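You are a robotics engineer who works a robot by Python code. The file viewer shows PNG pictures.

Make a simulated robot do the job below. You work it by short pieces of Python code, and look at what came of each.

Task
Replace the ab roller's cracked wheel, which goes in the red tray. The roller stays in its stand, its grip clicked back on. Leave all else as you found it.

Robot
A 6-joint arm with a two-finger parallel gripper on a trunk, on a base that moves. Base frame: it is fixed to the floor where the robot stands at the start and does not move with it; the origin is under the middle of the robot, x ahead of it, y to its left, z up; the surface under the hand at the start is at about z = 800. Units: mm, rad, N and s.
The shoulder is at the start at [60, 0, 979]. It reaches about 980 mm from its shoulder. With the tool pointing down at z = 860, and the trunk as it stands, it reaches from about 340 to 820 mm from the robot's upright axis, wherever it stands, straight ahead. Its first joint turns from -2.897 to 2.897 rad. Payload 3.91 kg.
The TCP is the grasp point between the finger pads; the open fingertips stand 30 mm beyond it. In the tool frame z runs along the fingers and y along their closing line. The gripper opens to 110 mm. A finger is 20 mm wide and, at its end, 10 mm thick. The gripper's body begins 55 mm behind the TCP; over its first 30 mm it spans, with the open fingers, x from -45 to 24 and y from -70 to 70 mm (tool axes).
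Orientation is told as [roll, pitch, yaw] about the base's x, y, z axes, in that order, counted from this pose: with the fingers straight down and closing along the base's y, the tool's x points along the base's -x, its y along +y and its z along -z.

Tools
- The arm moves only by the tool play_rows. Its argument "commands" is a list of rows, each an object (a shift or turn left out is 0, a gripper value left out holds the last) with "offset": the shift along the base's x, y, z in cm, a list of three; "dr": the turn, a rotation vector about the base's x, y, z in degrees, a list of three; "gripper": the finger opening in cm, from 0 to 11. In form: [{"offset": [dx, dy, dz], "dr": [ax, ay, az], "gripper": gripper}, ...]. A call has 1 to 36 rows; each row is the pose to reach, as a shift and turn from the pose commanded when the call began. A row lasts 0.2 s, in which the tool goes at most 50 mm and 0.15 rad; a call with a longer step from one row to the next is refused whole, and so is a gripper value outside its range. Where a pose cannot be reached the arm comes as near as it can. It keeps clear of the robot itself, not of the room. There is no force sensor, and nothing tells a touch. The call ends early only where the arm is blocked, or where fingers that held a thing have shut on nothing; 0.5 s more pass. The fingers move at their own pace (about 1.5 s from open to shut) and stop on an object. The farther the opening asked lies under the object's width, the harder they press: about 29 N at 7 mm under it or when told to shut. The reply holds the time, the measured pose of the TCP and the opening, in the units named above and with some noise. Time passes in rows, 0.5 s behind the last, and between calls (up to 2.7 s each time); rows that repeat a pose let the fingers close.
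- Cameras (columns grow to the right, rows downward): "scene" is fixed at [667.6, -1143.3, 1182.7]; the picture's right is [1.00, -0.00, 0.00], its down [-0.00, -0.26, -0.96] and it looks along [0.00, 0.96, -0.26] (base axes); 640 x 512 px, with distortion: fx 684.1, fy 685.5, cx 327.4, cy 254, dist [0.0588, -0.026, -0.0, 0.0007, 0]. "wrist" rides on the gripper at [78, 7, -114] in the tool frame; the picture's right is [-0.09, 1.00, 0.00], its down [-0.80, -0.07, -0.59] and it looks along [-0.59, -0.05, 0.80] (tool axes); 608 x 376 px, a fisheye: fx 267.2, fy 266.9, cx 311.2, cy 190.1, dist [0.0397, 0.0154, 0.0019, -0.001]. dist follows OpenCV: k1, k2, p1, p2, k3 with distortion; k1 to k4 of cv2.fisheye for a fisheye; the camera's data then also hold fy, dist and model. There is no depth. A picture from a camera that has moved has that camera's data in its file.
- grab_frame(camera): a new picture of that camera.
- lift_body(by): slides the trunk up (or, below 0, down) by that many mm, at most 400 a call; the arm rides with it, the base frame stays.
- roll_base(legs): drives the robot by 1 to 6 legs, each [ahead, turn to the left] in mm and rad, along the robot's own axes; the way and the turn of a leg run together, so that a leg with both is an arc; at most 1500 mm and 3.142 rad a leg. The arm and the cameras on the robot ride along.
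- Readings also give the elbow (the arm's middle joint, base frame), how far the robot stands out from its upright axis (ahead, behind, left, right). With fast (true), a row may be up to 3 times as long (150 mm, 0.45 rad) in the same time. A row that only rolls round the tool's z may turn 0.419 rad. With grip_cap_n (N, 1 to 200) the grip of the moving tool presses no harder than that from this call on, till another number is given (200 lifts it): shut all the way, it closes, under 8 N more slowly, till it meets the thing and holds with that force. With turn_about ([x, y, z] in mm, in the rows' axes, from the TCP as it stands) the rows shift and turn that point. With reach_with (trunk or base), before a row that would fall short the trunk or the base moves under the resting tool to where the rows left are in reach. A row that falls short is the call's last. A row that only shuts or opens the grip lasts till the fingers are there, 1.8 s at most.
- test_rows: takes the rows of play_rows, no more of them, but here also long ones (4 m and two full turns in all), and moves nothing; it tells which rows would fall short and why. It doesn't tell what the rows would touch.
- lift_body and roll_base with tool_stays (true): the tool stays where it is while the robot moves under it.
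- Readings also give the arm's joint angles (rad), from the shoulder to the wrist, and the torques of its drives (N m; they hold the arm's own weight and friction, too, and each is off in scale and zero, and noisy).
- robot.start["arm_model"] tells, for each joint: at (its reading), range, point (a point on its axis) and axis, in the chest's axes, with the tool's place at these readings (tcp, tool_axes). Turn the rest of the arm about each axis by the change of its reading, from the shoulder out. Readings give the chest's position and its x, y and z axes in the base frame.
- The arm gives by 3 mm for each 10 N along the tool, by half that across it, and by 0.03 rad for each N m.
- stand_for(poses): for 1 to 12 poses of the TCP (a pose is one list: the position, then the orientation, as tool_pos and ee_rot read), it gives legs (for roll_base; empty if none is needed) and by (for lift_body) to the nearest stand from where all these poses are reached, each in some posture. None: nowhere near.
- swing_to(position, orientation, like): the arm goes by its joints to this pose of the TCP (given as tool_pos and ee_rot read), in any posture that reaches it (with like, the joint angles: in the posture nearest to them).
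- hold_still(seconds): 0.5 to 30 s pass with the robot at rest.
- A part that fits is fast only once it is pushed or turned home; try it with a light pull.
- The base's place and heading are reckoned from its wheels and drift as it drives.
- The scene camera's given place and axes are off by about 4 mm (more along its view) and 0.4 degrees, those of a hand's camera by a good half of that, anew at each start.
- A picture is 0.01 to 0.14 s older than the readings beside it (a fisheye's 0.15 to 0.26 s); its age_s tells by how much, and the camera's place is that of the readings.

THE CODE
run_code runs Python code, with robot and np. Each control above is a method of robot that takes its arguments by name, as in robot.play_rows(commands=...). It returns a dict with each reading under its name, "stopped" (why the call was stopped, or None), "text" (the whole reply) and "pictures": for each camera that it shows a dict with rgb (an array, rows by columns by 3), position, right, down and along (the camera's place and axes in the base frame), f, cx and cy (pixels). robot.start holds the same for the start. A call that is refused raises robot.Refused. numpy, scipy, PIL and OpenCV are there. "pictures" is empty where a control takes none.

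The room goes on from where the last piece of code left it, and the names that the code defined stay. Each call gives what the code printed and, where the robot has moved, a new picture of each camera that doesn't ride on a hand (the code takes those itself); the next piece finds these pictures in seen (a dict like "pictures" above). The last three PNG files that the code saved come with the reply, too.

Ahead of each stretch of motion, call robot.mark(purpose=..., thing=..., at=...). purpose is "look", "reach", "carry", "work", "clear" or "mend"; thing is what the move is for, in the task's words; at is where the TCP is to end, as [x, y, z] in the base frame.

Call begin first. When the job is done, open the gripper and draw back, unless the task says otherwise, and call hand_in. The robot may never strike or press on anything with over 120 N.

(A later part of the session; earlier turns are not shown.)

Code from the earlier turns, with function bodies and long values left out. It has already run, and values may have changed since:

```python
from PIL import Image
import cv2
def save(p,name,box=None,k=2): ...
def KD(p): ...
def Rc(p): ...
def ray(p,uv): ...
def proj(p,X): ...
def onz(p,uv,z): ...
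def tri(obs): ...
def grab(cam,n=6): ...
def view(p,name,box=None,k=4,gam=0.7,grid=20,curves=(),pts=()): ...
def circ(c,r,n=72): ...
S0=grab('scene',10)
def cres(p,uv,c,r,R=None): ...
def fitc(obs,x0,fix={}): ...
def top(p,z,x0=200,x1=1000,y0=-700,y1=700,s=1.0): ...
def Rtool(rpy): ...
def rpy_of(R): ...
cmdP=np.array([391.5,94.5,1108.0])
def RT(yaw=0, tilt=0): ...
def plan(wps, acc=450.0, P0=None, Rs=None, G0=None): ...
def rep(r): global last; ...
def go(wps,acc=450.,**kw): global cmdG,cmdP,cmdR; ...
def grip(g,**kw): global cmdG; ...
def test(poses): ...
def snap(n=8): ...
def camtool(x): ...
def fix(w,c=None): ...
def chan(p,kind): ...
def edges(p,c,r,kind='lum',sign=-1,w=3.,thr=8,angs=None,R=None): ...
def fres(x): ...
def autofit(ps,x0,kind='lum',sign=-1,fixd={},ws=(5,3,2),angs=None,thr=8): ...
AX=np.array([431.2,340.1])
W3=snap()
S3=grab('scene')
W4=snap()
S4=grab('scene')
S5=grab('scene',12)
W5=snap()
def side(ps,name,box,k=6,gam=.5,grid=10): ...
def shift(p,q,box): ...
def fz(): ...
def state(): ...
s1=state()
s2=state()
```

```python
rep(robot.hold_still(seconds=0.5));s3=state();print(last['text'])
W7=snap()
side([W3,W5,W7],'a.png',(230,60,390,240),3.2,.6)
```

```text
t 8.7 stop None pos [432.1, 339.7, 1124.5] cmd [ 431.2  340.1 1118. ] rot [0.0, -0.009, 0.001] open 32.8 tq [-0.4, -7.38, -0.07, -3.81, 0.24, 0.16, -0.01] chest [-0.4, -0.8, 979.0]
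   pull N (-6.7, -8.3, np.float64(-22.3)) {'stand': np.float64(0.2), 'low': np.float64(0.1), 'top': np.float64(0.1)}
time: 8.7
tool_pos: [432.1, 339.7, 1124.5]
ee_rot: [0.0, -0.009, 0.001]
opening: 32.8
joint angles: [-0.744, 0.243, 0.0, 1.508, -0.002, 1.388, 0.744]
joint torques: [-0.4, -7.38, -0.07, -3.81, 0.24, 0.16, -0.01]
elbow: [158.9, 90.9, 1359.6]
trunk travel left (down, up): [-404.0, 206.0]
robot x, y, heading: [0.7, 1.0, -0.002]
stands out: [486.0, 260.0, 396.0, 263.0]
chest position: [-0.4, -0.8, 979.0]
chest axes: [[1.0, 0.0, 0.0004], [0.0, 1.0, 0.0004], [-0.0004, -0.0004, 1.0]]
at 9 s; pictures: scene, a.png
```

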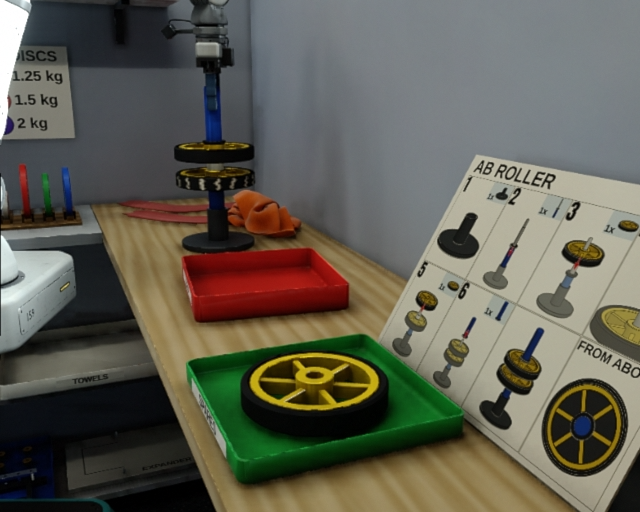

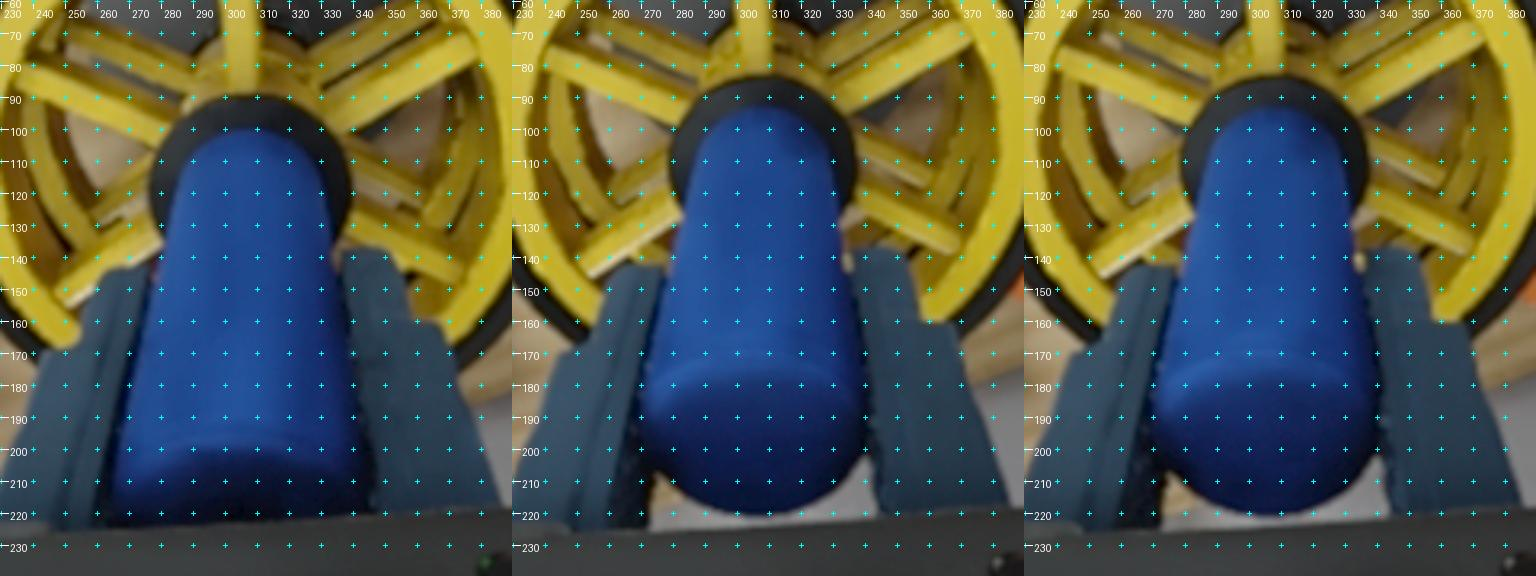

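```python
robot.mark(purpose='mend',thing="ab roller",at=[*AX,1106])
go([dict(p=(*AX,1106),v=25)]);s4=state()
W8=snap()
side([W3,W7,W8],'a.png',(230,60,390,240),3.2,.6)
```

```text
t 9.6 stop None pos [428.6, 338.5, 1124.1] cmd [ 431.2  340.1 1106. ] rot [0.008, -0.008, -0.001] open 33.1 tq [-0.06, 1.22, -0.15, 4.31, 0.27, 0.09, -0.03] chest [-1.1, -0.5, 978.7]
   pull N (-23.7, -30.2, np.float64(-61.0)) {'stand': np.float64(0.2), 'low': np.float64(-0.3), 'top': np.float64(-0.1)}
at 10 s; pictures: scene, a.png
```

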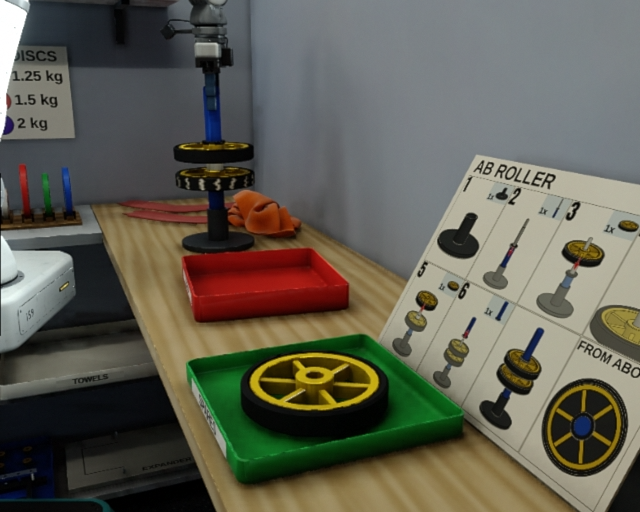

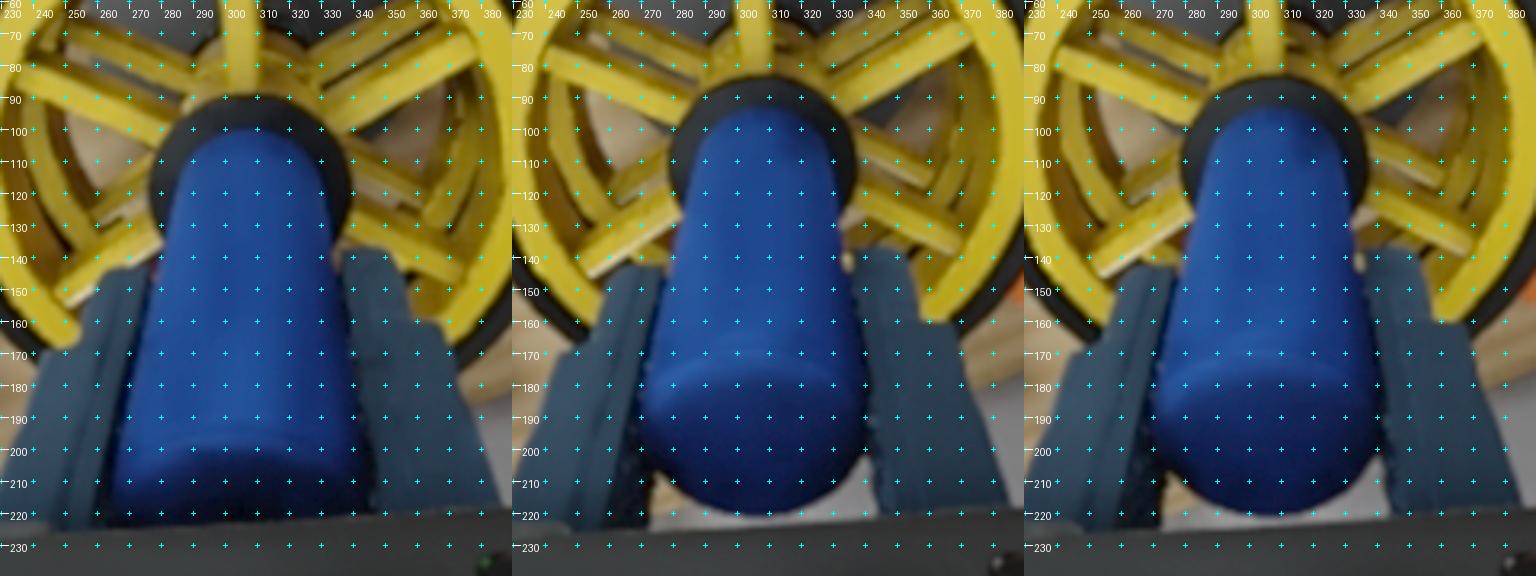

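```python
robot.mark(purpose='work',thing="ab roller's grip",at=[*AX,1140])
go([dict(p=(*AX,1140),v=45)]);s5=state()
W9=snap()
side([s4,s5],'a.png',(170,70,260,260),5)
```

```text
t 10.9 stop None pos [430.4, 340.6, 1140.0] cmd [ 431.2  340.1 1140. ] rot [0.001, -0.004, -0.001] open 32.8 tq [-0.27, -13.74, -0.12, -8.72, 0.13, 0.1, 0.0] chest [0.8, -0.6, 978.9]
   pull N (5.9, 5.0, np.float64(-0.7)) {'stand': np.float64(0.2), 'low': np.float64(14.8), 'top': np.float64(14.7)}
at 11 s; pictures: scene, a.png
```

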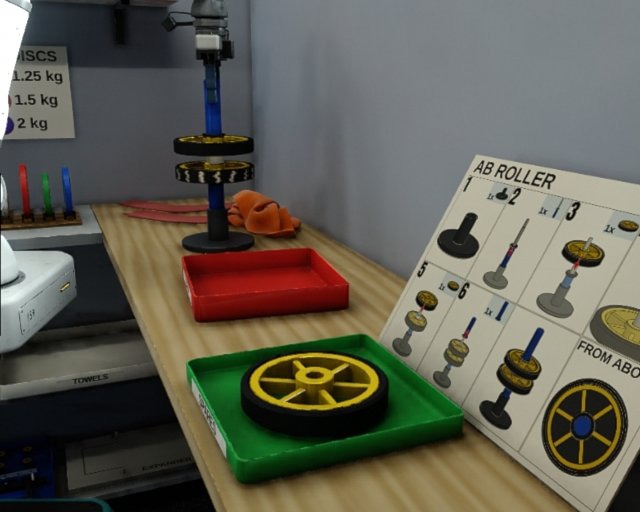

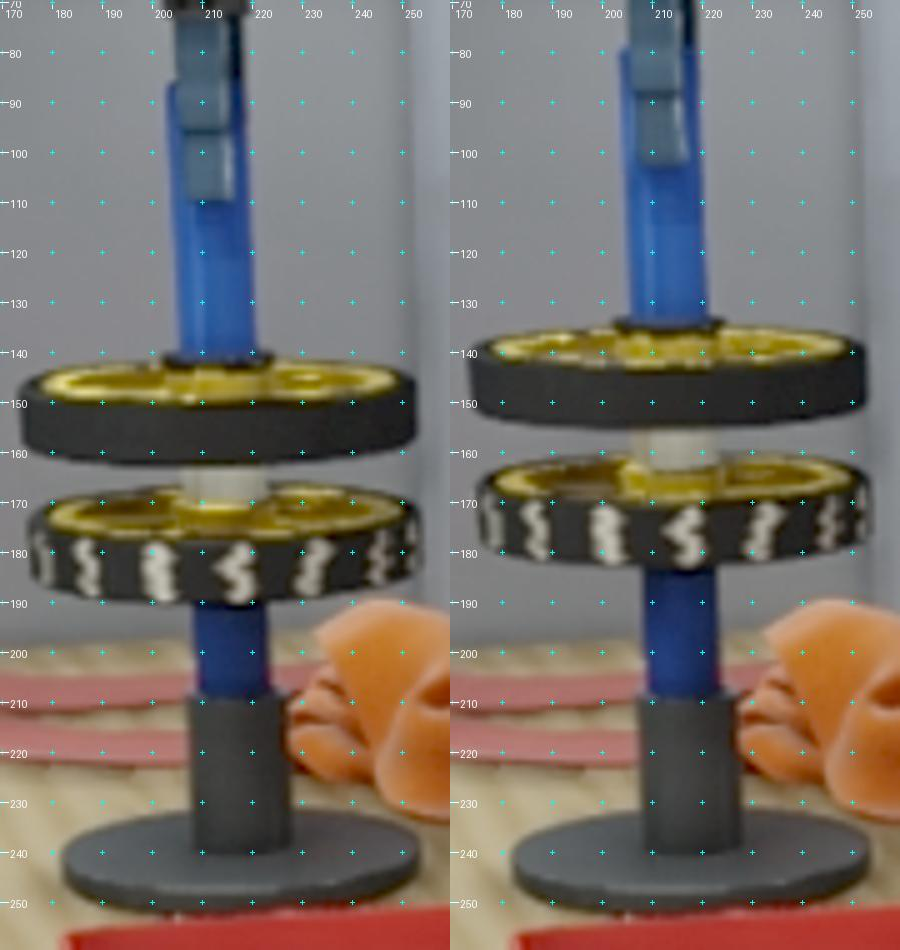

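```python
robot.mark(purpose='mend',thing="ab roller",at=[*AX,1104])
go([dict(p=(*AX,1119),v=40)]);state()
grip(45)
go([dict(p=(*AX,1104),v=60)]);s6=state()
W10=snap()
grip(0); rep(robot.hold_still(seconds=1.0)); state()
W11=snap()
robot.mark(purpose='work',thing="ab roller's grip",at=[*AX,1111])
go([dict(p=(*AX,1111),v=15)]);s7=state()
W12=snap()
side([W10,W11,W12],'a.png',(230,60,390,240),3.2,.6)
side([S0,s6,s7],'b.png',(170,70,260,260),5)
```

```text
t 12.0 stop None pos [431.5, 340.7, 1124.9] cmd [ 431.2  340.1 1119. ] rot [0.001, -0.002, -0.001] open 32.8 tq [-0.41, -8.67, -0.12, -4.29, 0.16, -0.16, 0.03] chest [0.2, -0.6, 979.0]
   pull N (-4.1, -7.0, np.float64(-20.3)) {'stand': np.float64(0.1), 'low': np.float64(-0.0), 'top': np.float64(0.2)}
t 12.8 stop None pos [429.9, 341.7, 1118.3] cmd [ 431.2  340.1 1119. ] rot [0.002, -0.004, -0.001] open 45.0 tq [0.02, -11.08, 0.01, -6.51, 0.02, -0.09, -0.01] chest [0.4, -0.4, 978.6]
t 13.7 stop None pos [431.2, 340.0, 1103.8] cmd [ 431.2  340.1 1104. ] rot [0.001, -0.004, -0.001] open 45.0 tq [-0.01, -10.74, -0.11, -6.55, 0.06, -0.04, -0.01] chest [0.4, -0.4, 978.7]
   pull N (-0.0, -0.9, np.float64(0.0)) {'stand': np.float64(0.2), 'low': np.float64(0.1), 'top': np.float64(0.1)}
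t 15.1 stop None pos [432.3, 341.1, 1102.4] cmd [ 431.2  340.1 1104. ] rot [0.001, -0.002, -0.001] open 33.1 tq [-0.1, -11.73, -0.05, -7.67, 0.05, -0.08, 0.0] chest [0.6, -0.3, 978.7]
t 16.1 stop None pos [432.3, 341.1, 1102.4] cmd [ 431.2  340.1 1104. ] rot [0.001, -0.002, -0.001] open 33.1 tq [-0.11, -11.94, -0.14, -7.73, 0.05, -0.06, 0.0] chest [0.6, -0.3, 978.7]
   pull N (2.4, 2.3, np.float64(4.7)) {'stand': np.float64(0.2), 'low': np.float64(0.0), 'top': np.float64(0.2)}
t 17.3 stop None pos [431.6, 340.3, 1110.3] cmd [ 431.2  340.1 1111. ] rot [0.002, -0.004, -0.001] open 33.1 tq [0.14, -13.33, -0.22, -8.98, 0.05, -0.04, -0.01] chest [0.4, 0.7, 979.5]
   pull N (5.1, 5.7, np.float64(1.7)) {'stand': np.float64(0.1), 'low': np.float64(8.1), 'top': np.float64(7.7)}
at 17 s; pictures: scene, a.png, b.png
```

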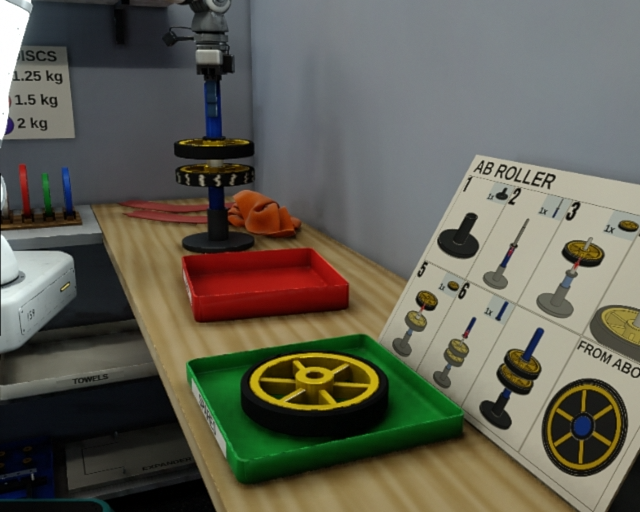

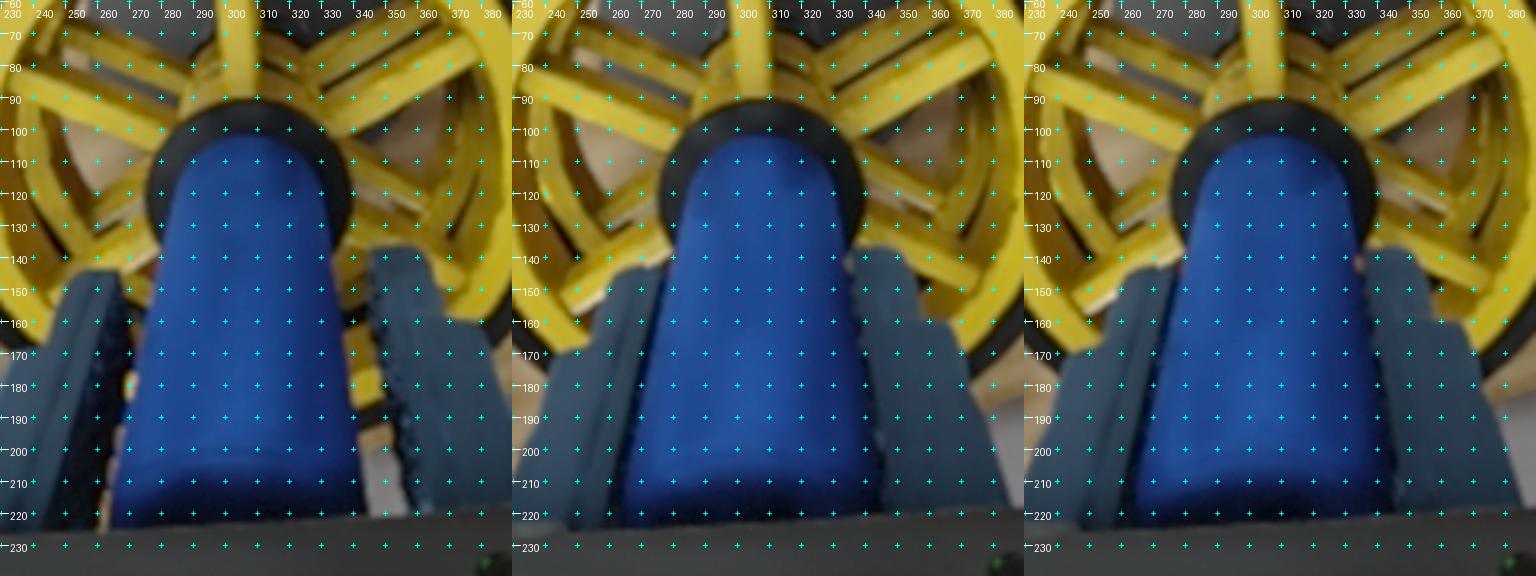

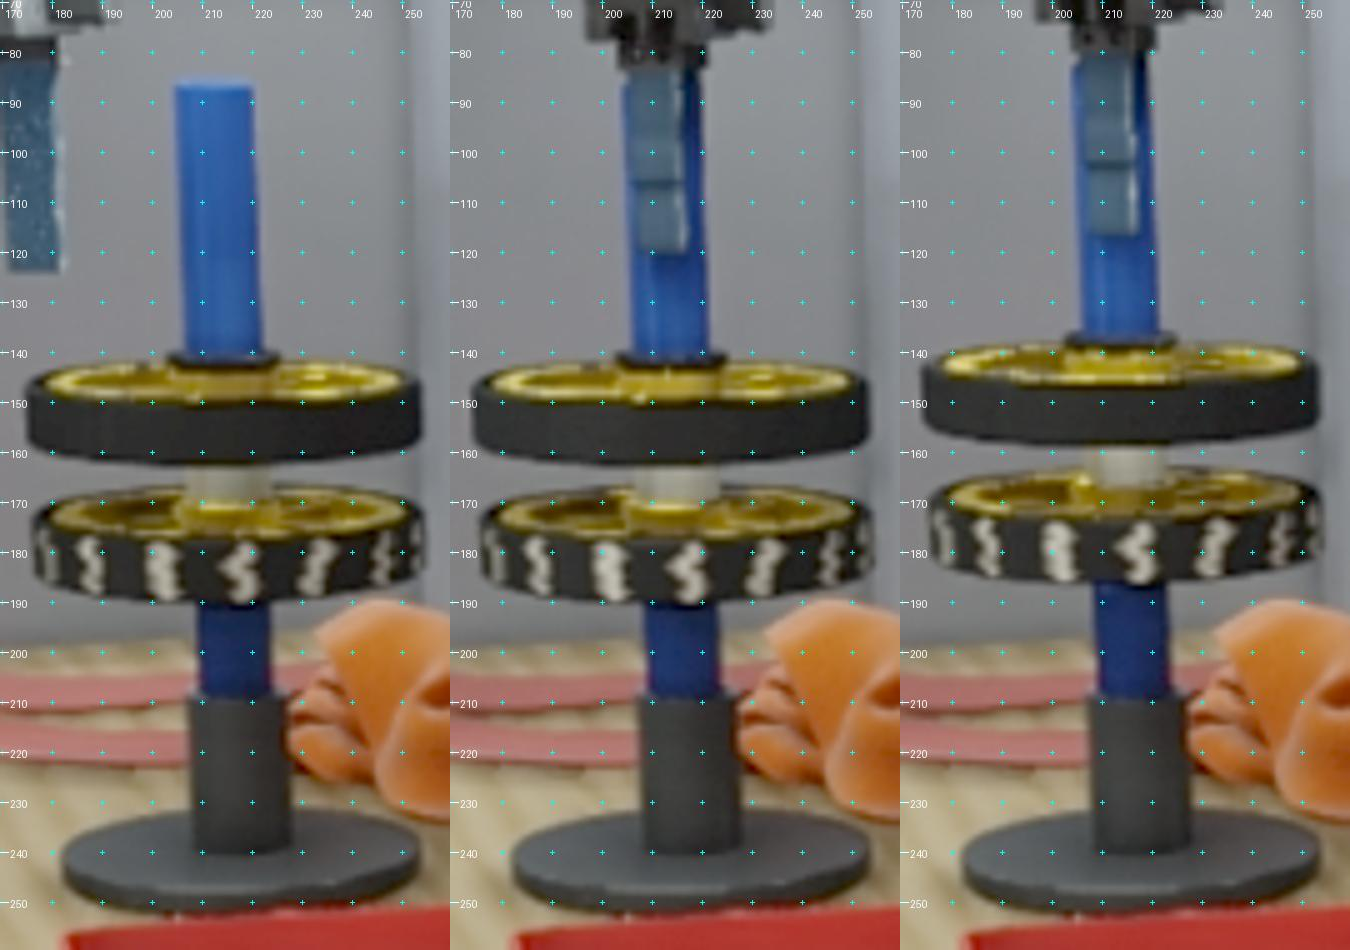

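```python
def shift(p,q,box,up=40):
    a=chan(p,'lum').astype(np.float32);b=chan(q,'lum').astype(np.float32); x0,y0,x1,y1=box
    M=np.array([[1,0,x0],[0,1,y0]],np.float32)
    r=cv2.matchTemplate(b[y0-up:y1+6,x0-4:x1+4],a[y0:y1,x0:x1],cv2.TM_CCOEFF_NORMED); j,i=np.unravel_index(r.argmax(),r.shape); M[0,2]+=i-4;M[1,2]+=j-up
    try: cc,M=cv2.findTransformECC(a[y0:y1,x0:x1].copy(),b,M,cv2.MOTION_TRANSLATION,(3,100,1e-5),None,1)
    except Exception: pass
    return (M[:,2]-[x0,y0]).round(2)
robot.mark(purpose='mend',thing="ab roller",at=[*AX,1146])
go([dict(p=(*AX,1146),v=35)]);s8=state()
W13=snap()
side([W12,W13],'a.png',(230,60,390,240),3.2,.6)
side([s7,s8],'b.png',(170,50,260,260),5)
```

```text
t 19.6 stop None pos [431.5, 340.9, 1145.1] cmd [ 431.2  340.1 1146. ] rot [0.001, -0.004, -0.001] open 33.1 tq [0.22, -13.71, -0.02, -8.92, 0.06, -0.02, -0.03] chest [0.3, 0.6, 979.6]
   pull N (5.9, 5.5, np.float64(2.3)) {'stand': np.float64(0.1), 'low': np.float64(42.8), 'top': np.float64(43.3)}
at 20 s; pictures: scene, a.png, b.png
```

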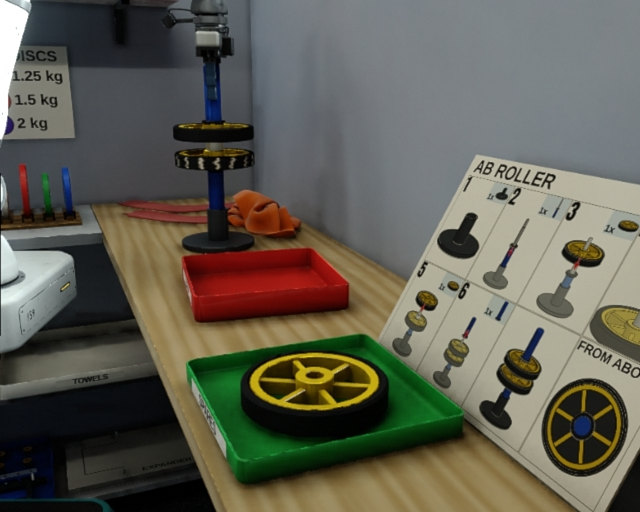

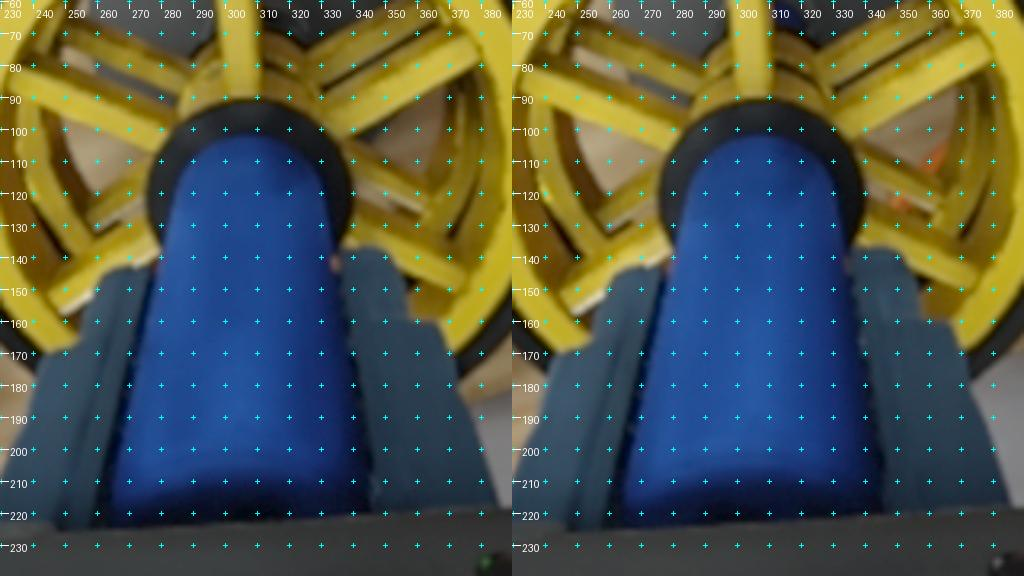

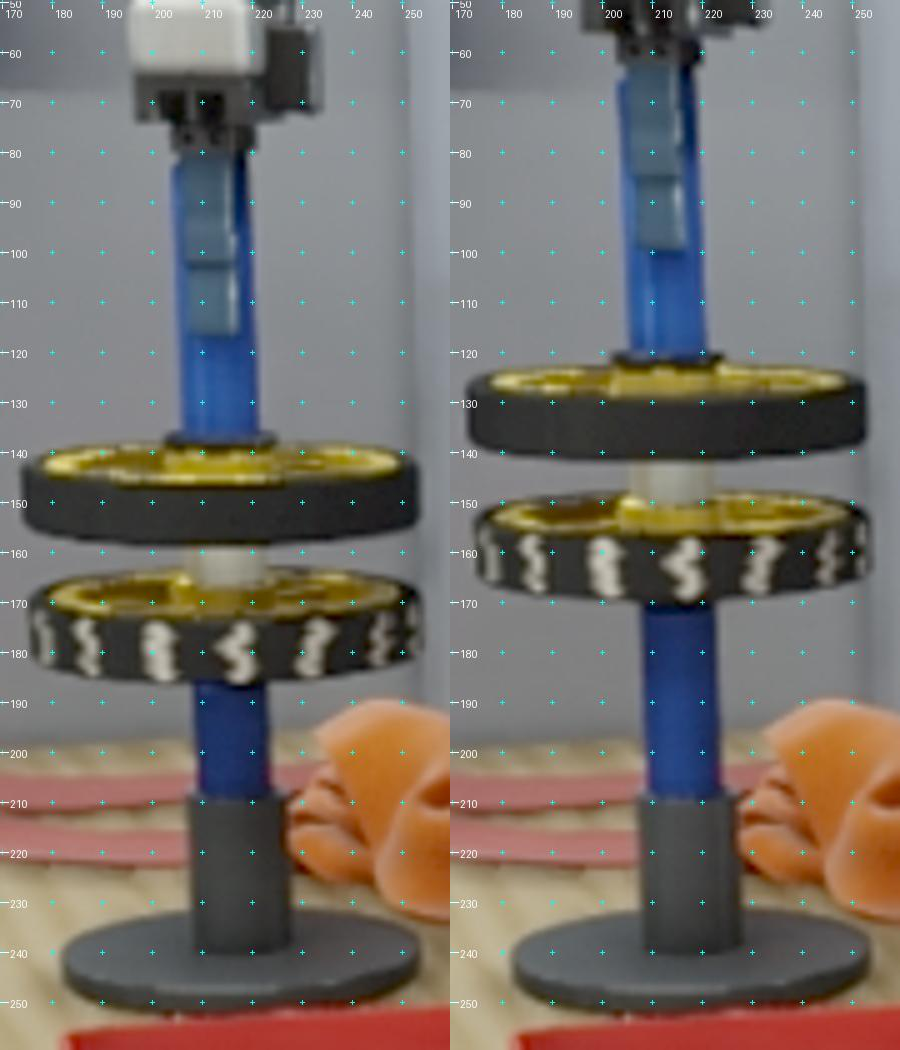

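```python
robot.mark(purpose='mend',thing="ab roller",at=[*AX,1102])
go([dict(p=(*AX,1102),v=40)]);s9=state()
go([dict(p=(AX[0]+4,AX[1]+2.3,1077),v=35)]);s10=state()
W14=snap()
z=last['tool_pos'][2]
go([dict(p=(*AX,z+1),v=50),dict(p=(*AX,z+6),v=20)]);s11=state()
W15=snap()
side([W13,W14,W15],'a.png',(230,60,390,240),3.2,.6)
side([s9,s10,s11],'b.png',(170,50,260,260),5)
```

```text
t 21.3 stop None pos [431.7, 339.1, 1103.6] cmd [ 431.2  340.1 1102. ] rot [0.002, -0.005, -0.001] open 33.1 tq [0.2, -12.12, -0.13, -7.37, 0.06, 0.14, -0.03] chest [0.1, 0.4, 979.7]
   pull N (2.7, 1.4, np.float64(-6.0)) {'stand': np.float64(0.1), 'low': np.float64(0.0), 'top': np.float64(0.1)}
t 22.6 stop None pos [432.7, 340.4, 1100.5] cmd [ 435.2  342.4 1077. ] rot [0.001, -0.01, -0.005] open 33.3 tq [-0.28, 4.45, -0.07, 5.85, 0.31, -1.07, -0.09] chest [-2.4, -0.8, 978.6]
   pull N (-30.1, -34.4, np.float64(-79.0)) {'stand': np.float64(0.1), 'low': np.float64(-0.0), 'top': np.float64(0.1)}
t 23.9 stop None pos [431.5, 341.3, 1107.4] cmd [ 431.2  340.1 1106.5] rot [0.003, -0.012, 0.0] open 32.9 tq [-0.14, -13.5, -0.08, -8.81, 0.35, 0.37, 0.0] chest [0.1, 0.4, 979.0]
   pull N (5.4, 5.2, np.float64(-3.7)) {'stand': np.float64(0.1), 'low': np.float64(6.7), 'top': np.float64(6.4)}
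at 24 s; pictures: scene, a.png, b.png
```

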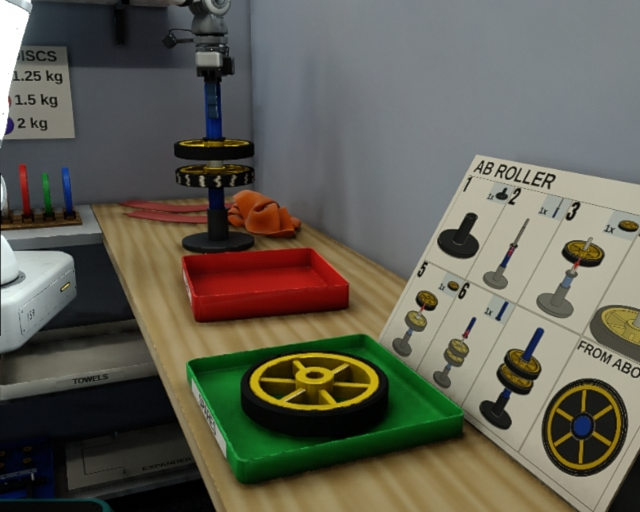

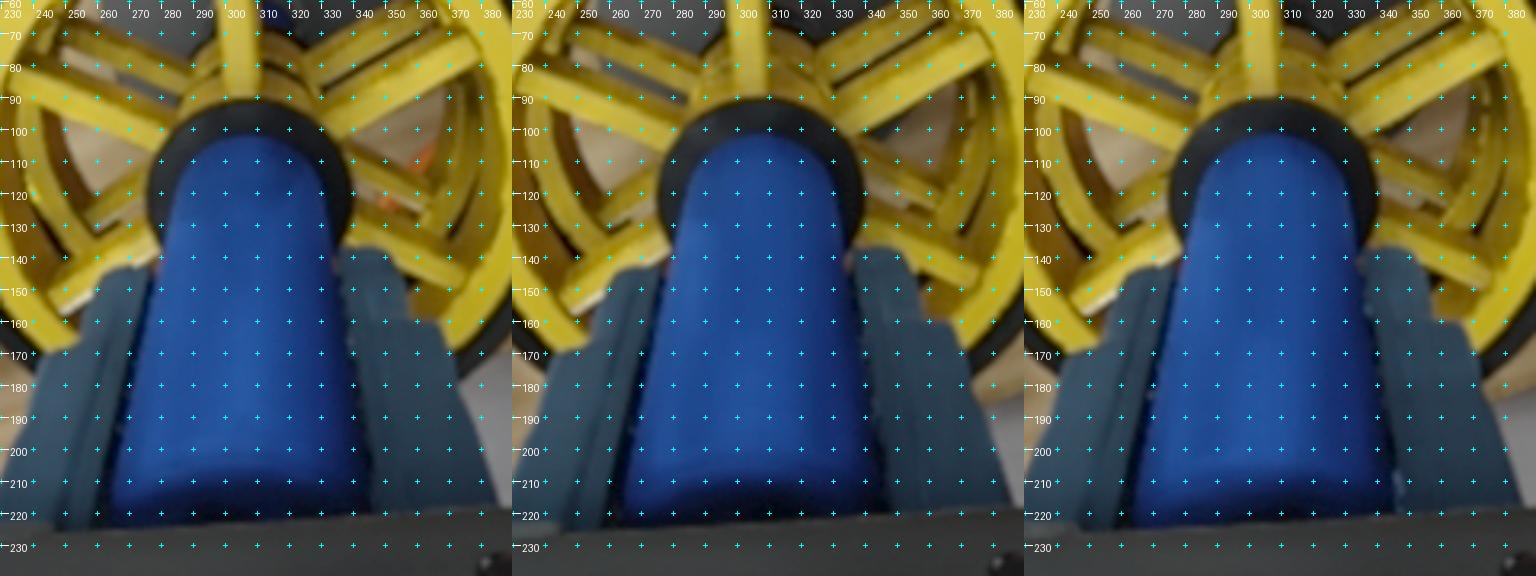

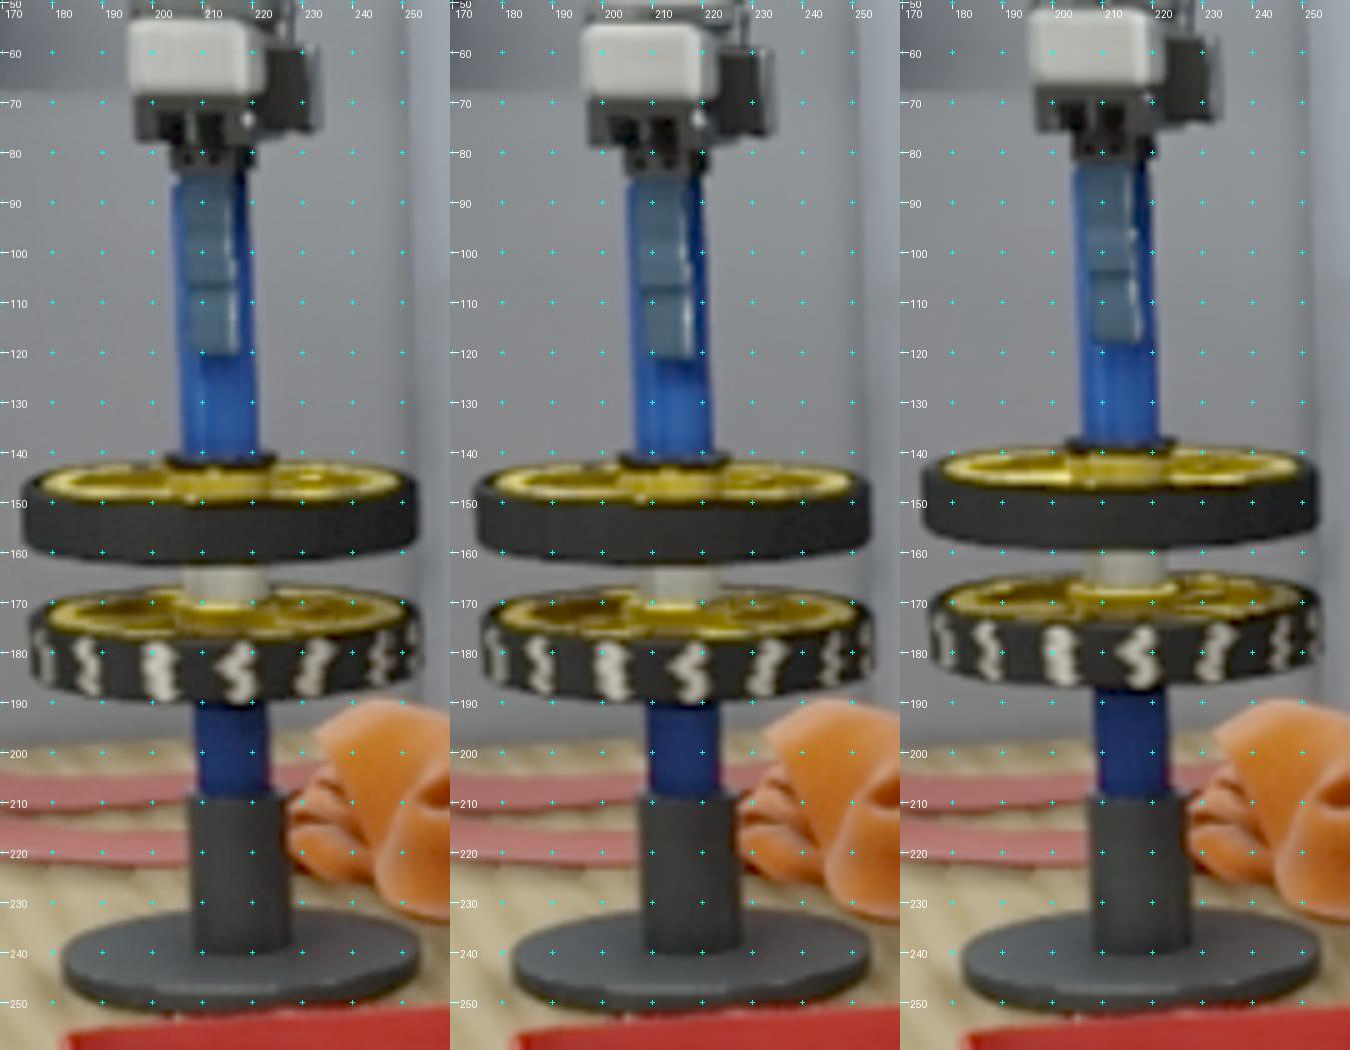

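```python
robot.mark(purpose='mend',thing="ab roller",at=[*AX,1162])
go([dict(p=(*AX,1099),v=30)])
grip(45)
go([dict(p=(*AX,1104),v=40)]);state()
W16=snap()
grip(0)
go([dict(p=(*AX,1162),v=35)]);s12=state()
W17=snap()
side([W16,W17],'a.png',(230,20,390,240),3.5,.5)
side([s11,s12],'b.png',(170,40,260,260),5)
```

```text
t 24.5 stop None pos [431.4, 339.3, 1101.0] cmd [ 431.2  340.1 1099. ] rot [0.004, -0.014, -0.001] open 32.9 tq [-0.04, -12.42, -0.07, -7.21, 0.33, 0.63, -0.03] chest [-0.1, 0.2, 979.3]
t 25.6 stop None pos [431.6, 339.7, 1099.9] cmd [ 431.2  340.1 1099. ] rot [0.005, 0.0, 0.001] open 45.0 tq [0.1, -10.78, -0.09, -6.9, 0.1, 0.1, -0.01] chest [-0.3, 0.1, 979.2]
t 26.4 stop None pos [431.1, 338.6, 1103.6] cmd [ 431.2  340.1 1104. ] rot [0.003, 0.0, 0.001] open 45.0 tq [0.06, -11.22, -0.09, -7.06, 0.03, 0.09, 0.0] chest [-0.3, 0.1, 979.2]
   pull N (0.9, 0.5, np.float64(0.7)) {'stand': np.float64(0.2), 'low': np.float64(0.1), 'top': np.float64(0.1)}
t 27.2 stop None pos [431.4, 338.9, 1103.8] cmd [ 431.2  340.1 1104. ] rot [0.003, 0.0, 0.001] open 33.2 tq [0.08, -11.34, -0.08, -7.52, 0.01, 0.12, -0.01] chest [-0.2, 0.2, 979.1]
t 29.4 stop None pos [432.1, 340.0, 1162.0] cmd [ 431.2  340.1 1162. ] rot [0.003, 0.0, 0.001] open 33.2 tq [-0.2, -13.17, -0.04, -9.07, 0.01, -0.1, 0.02] chest [0.0, 0.3, 979.2]
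   pull N (4.8, 5.9, np.float64(-0.7)) {'stand': np.float64(0.2), 'low': np.float64(58.4), 'top': np.float64(59.7)}
at 29 s; pictures: scene, a.png, b.png
```

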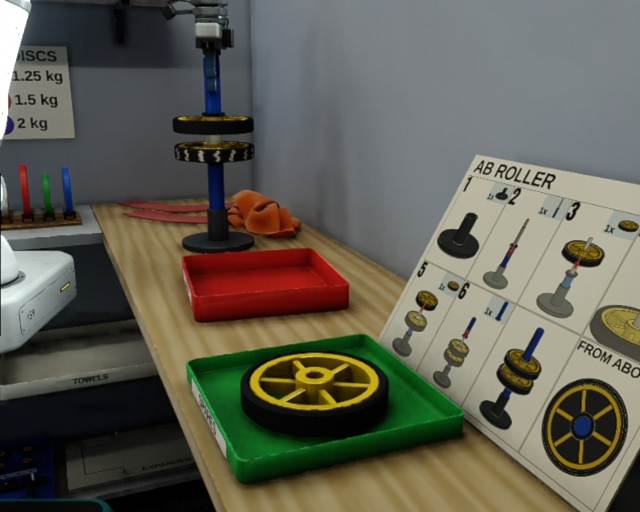

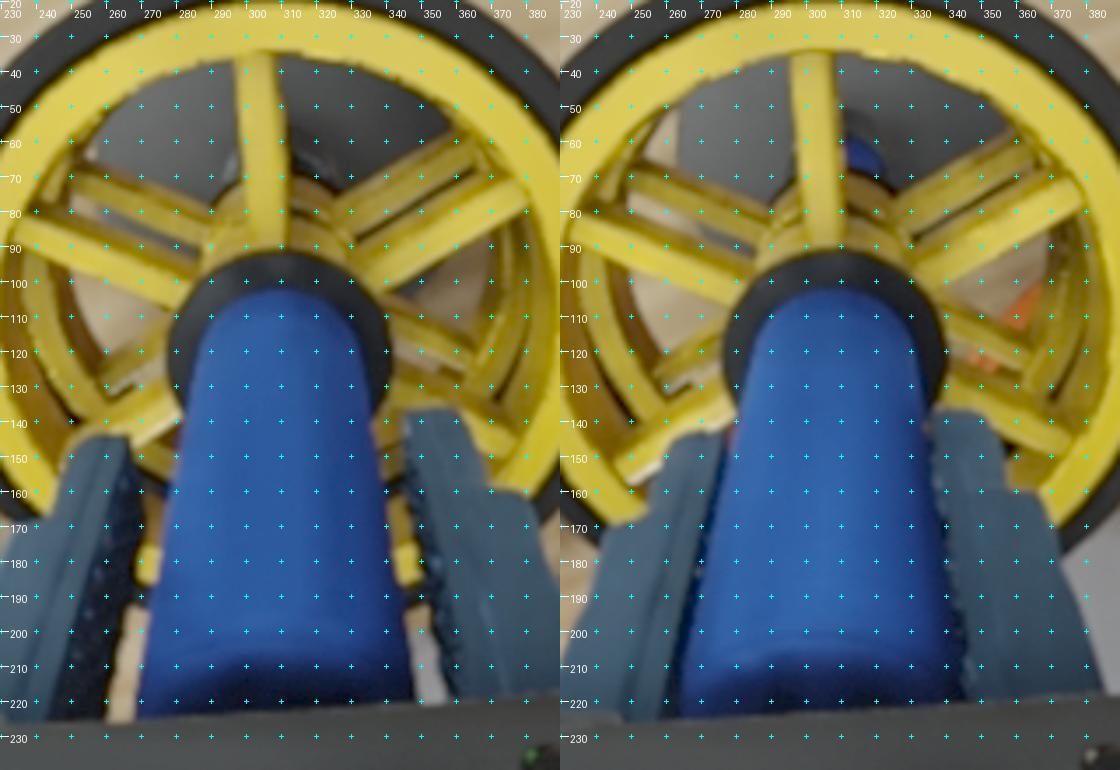

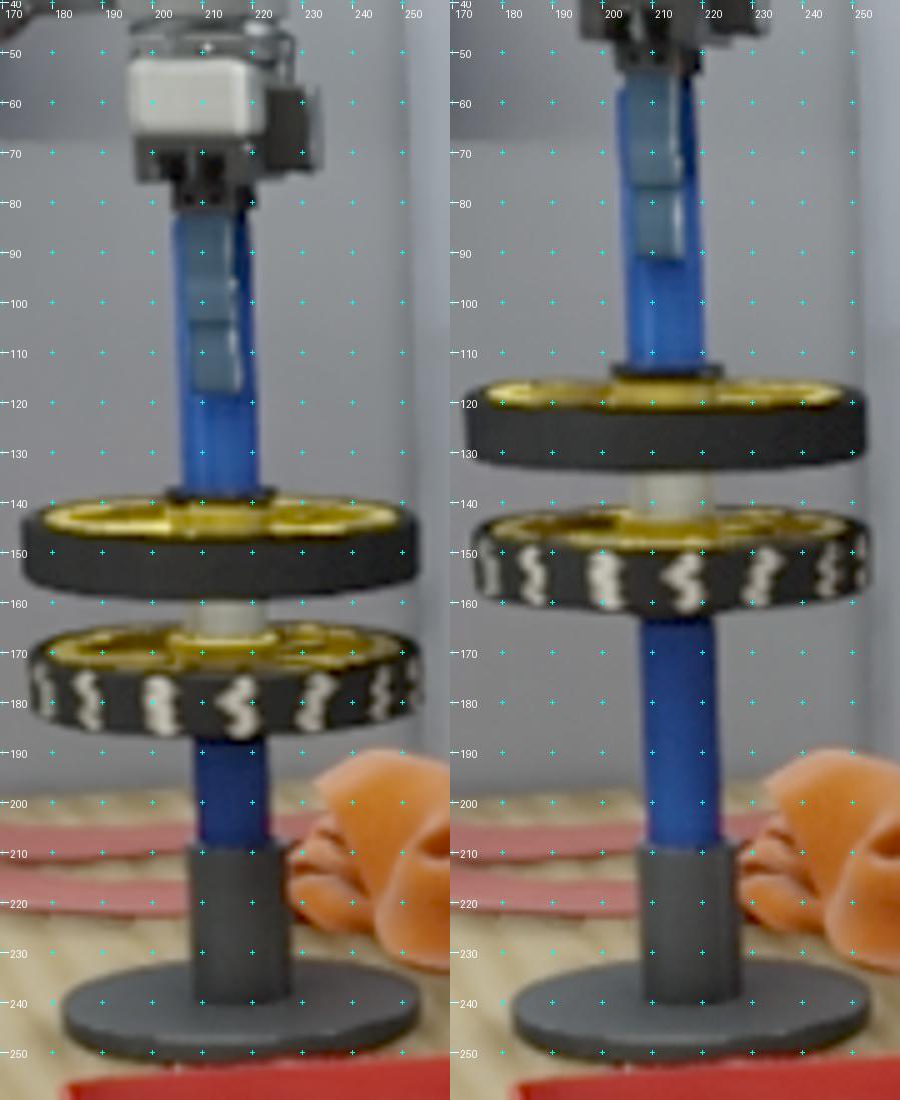

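```python
robot.mark(purpose='mend',thing="ab roller",at=[*AX,1186])
go([dict(p=(*AX,1186),v=50)])
def shift2(p,q,box): return shift(p,q,box,60)
def state():
    s=grab('scene',6)
    print('   pull N',fz()[:2],{n:float((-2.1*shift(S0,s,b,60)[1]).round(1)) for n,b in dict(stand=(180,226,228,249),low=(172,165,230,188),top=(170,144,256,160)).items()}); return s
s13=state()
W18=snap()
side([W17,W18],'a.png',(280,35,345,100),10,.4)
side([s12,s13],'b.png',(195,180,240,250),12)
```

```text
t 30.3 stop None pos [431.1, 339.7, 1185.4] cmd [ 431.2  340.1 1186. ] rot [0.003, 0.0, 0.001] open 33.2 tq [-0.08, -13.78, -0.07, -8.85, 0.02, -0.09, 0.0] chest [0.0, 0.3, 979.2]
   pull N (6.0, 5.4) {'stand': 0.2, 'low': 83.1, 'top': 85.1}
at 30 s; pictures: scene, a.png, b.png
```

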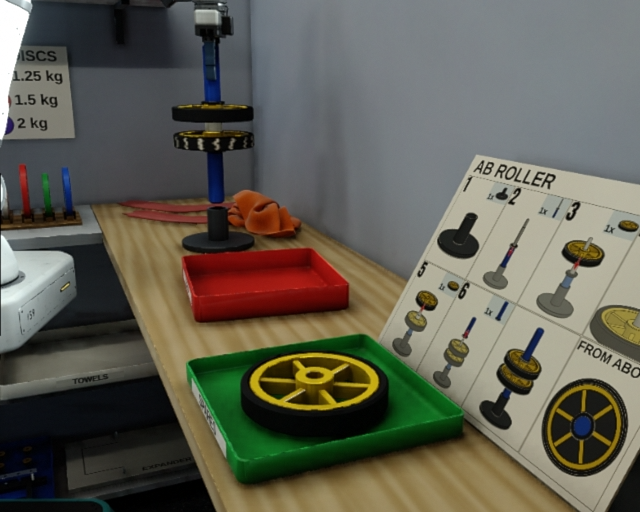

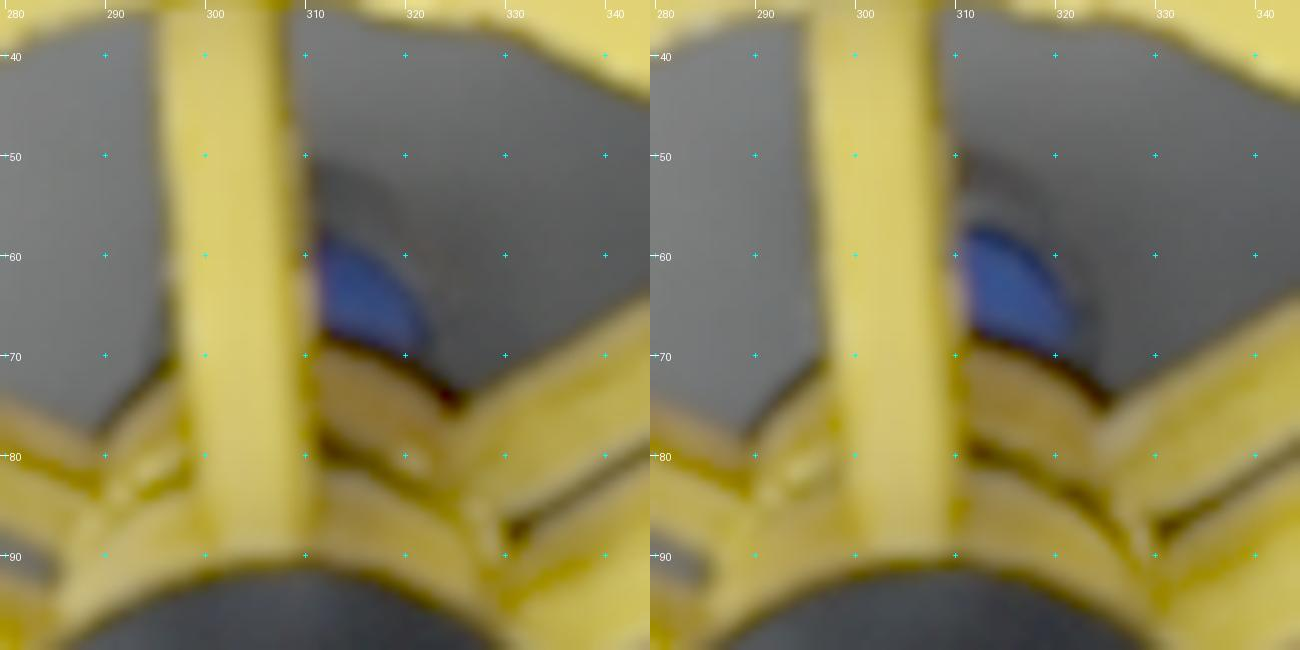

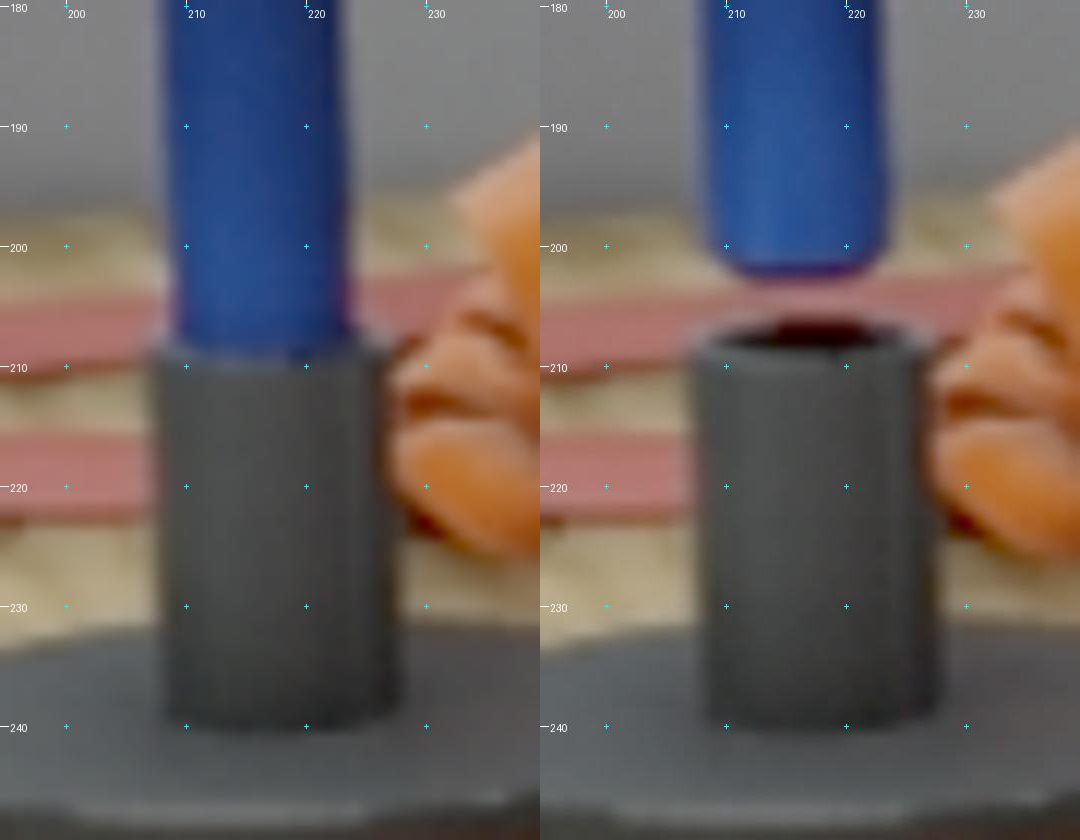

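```python
robot.mark(purpose='mend',thing="ab roller",at=[*AX,1104])
go([dict(p=(AX[0]+1.2,AX[1],1176),v=30),dict(p=(AX[0]+1.,AX[1],1150),v=30)]);s14=state()
if fz()[0]>0 and last['tool_pos'][2]<1154:
    go([dict(p=(*AX,1103),v=40)]);s15=state()
W19=snap()
side([W17,W19],'a.png',(230,20,390,240),3.5,.5)
```

```text
t 32.2 stop None pos [428.7, 337.0, 1171.1] cmd [ 432.2  340.1 1150. ] rot [0.013, -0.016, -0.005] open 33.6 tq [0.58, 3.64, -0.06, 4.47, -0.14, -0.46, -0.11] chest [-1.6, -1.6, 979.2]
   pull N (-28.5, -30.6) {'stand': 0.2, 'low': 69.6, 'top': 71.1}
at 32 s; pictures: scene, a.png
```

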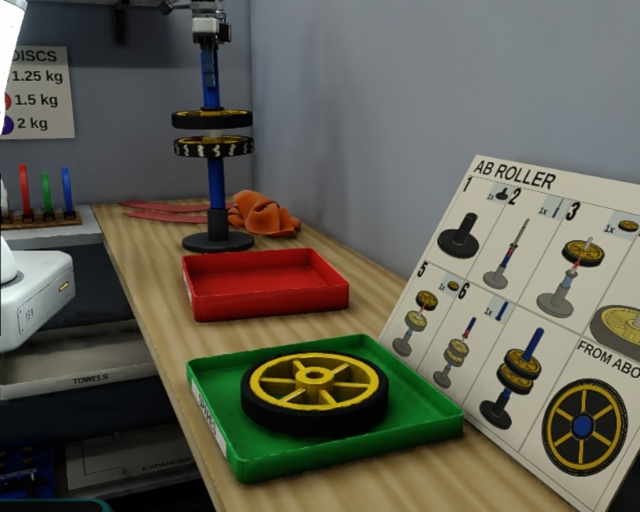

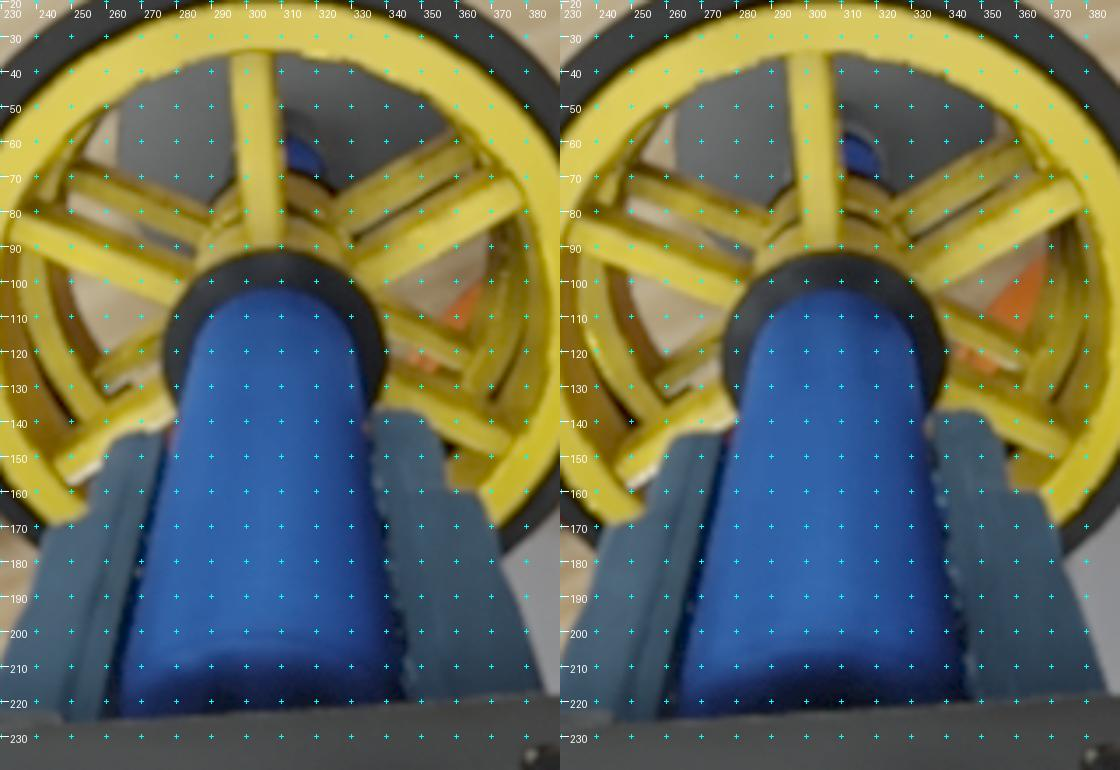

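```python
s14=grab('scene',16);W19=snap(16)
side([W17,W18,W19],'a.png',(285,40,335,90),10,.4)
side([s12,s13,s14],'b.png',(198,180,236,245),12)
def cx(p,v0,v1,u0=203,u1=231):
    b=chan(p,'lum')[v0:v1,u0:u1].mean(0); g=np.diff(b); us=np.arange(u0,u1-1)+.5
    i=np.argmin(g[:12]); l=(us[i-1:i+2]*g[i-1:i+2]).sum()/g[i-1:i+2].sum()
    j=14+np.argmax(g[14:]); r=(us[j-1:j+2]*g[j-1:j+2]).sum()/g[j-1:j+2].sum(); return round(l,2),round(r,2),round((l+r)/2,2)
for n,p in dict(S0=S0,s8=s8,s12=s12,s13=s13,s14=s14).items(): print(n,cx(p,192,197))
for w in (W17,W18,W19):
    f=fix(w); print(f['Pm'],f['Pm']+f['Rmeas'][:,2]*290, np.array(w['last']['tool_pos'])+Rtool(w['last']['ee_rot'])[:,2]*290)
```

```text
S0 (np.float64(208.68), np.float64(224.06), np.float64(216.37))
s8 (np.float64(208.11), np.float64(223.78), np.float64(215.95))
s12 (np.float64(208.3), np.float64(223.85), np.float64(216.07))
s13 (np.float64(208.15), np.float64(223.84), np.float64(215.99))
s14 (np.float64(208.98), np.float64(224.59), np.float64(216.79))
[ 431.78919457  338.3035814  1161.43768502] [431.98604525 338.98119055 871.43854348] [432.09913    340.86999826 872.001305  ]
[ 431.32942596  339.79148184 1184.9977022 ] [431.36649196 340.3436667  894.99823027] [431.09913    340.56999826 895.401305  ]
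[ 427.97649864  337.89645054 1171.1480728 ] [431.78521462 341.7041036  881.19808493] [433.35820137 340.74664974 881.16162073]
at 32 s; pictures: a.png, b.png
```

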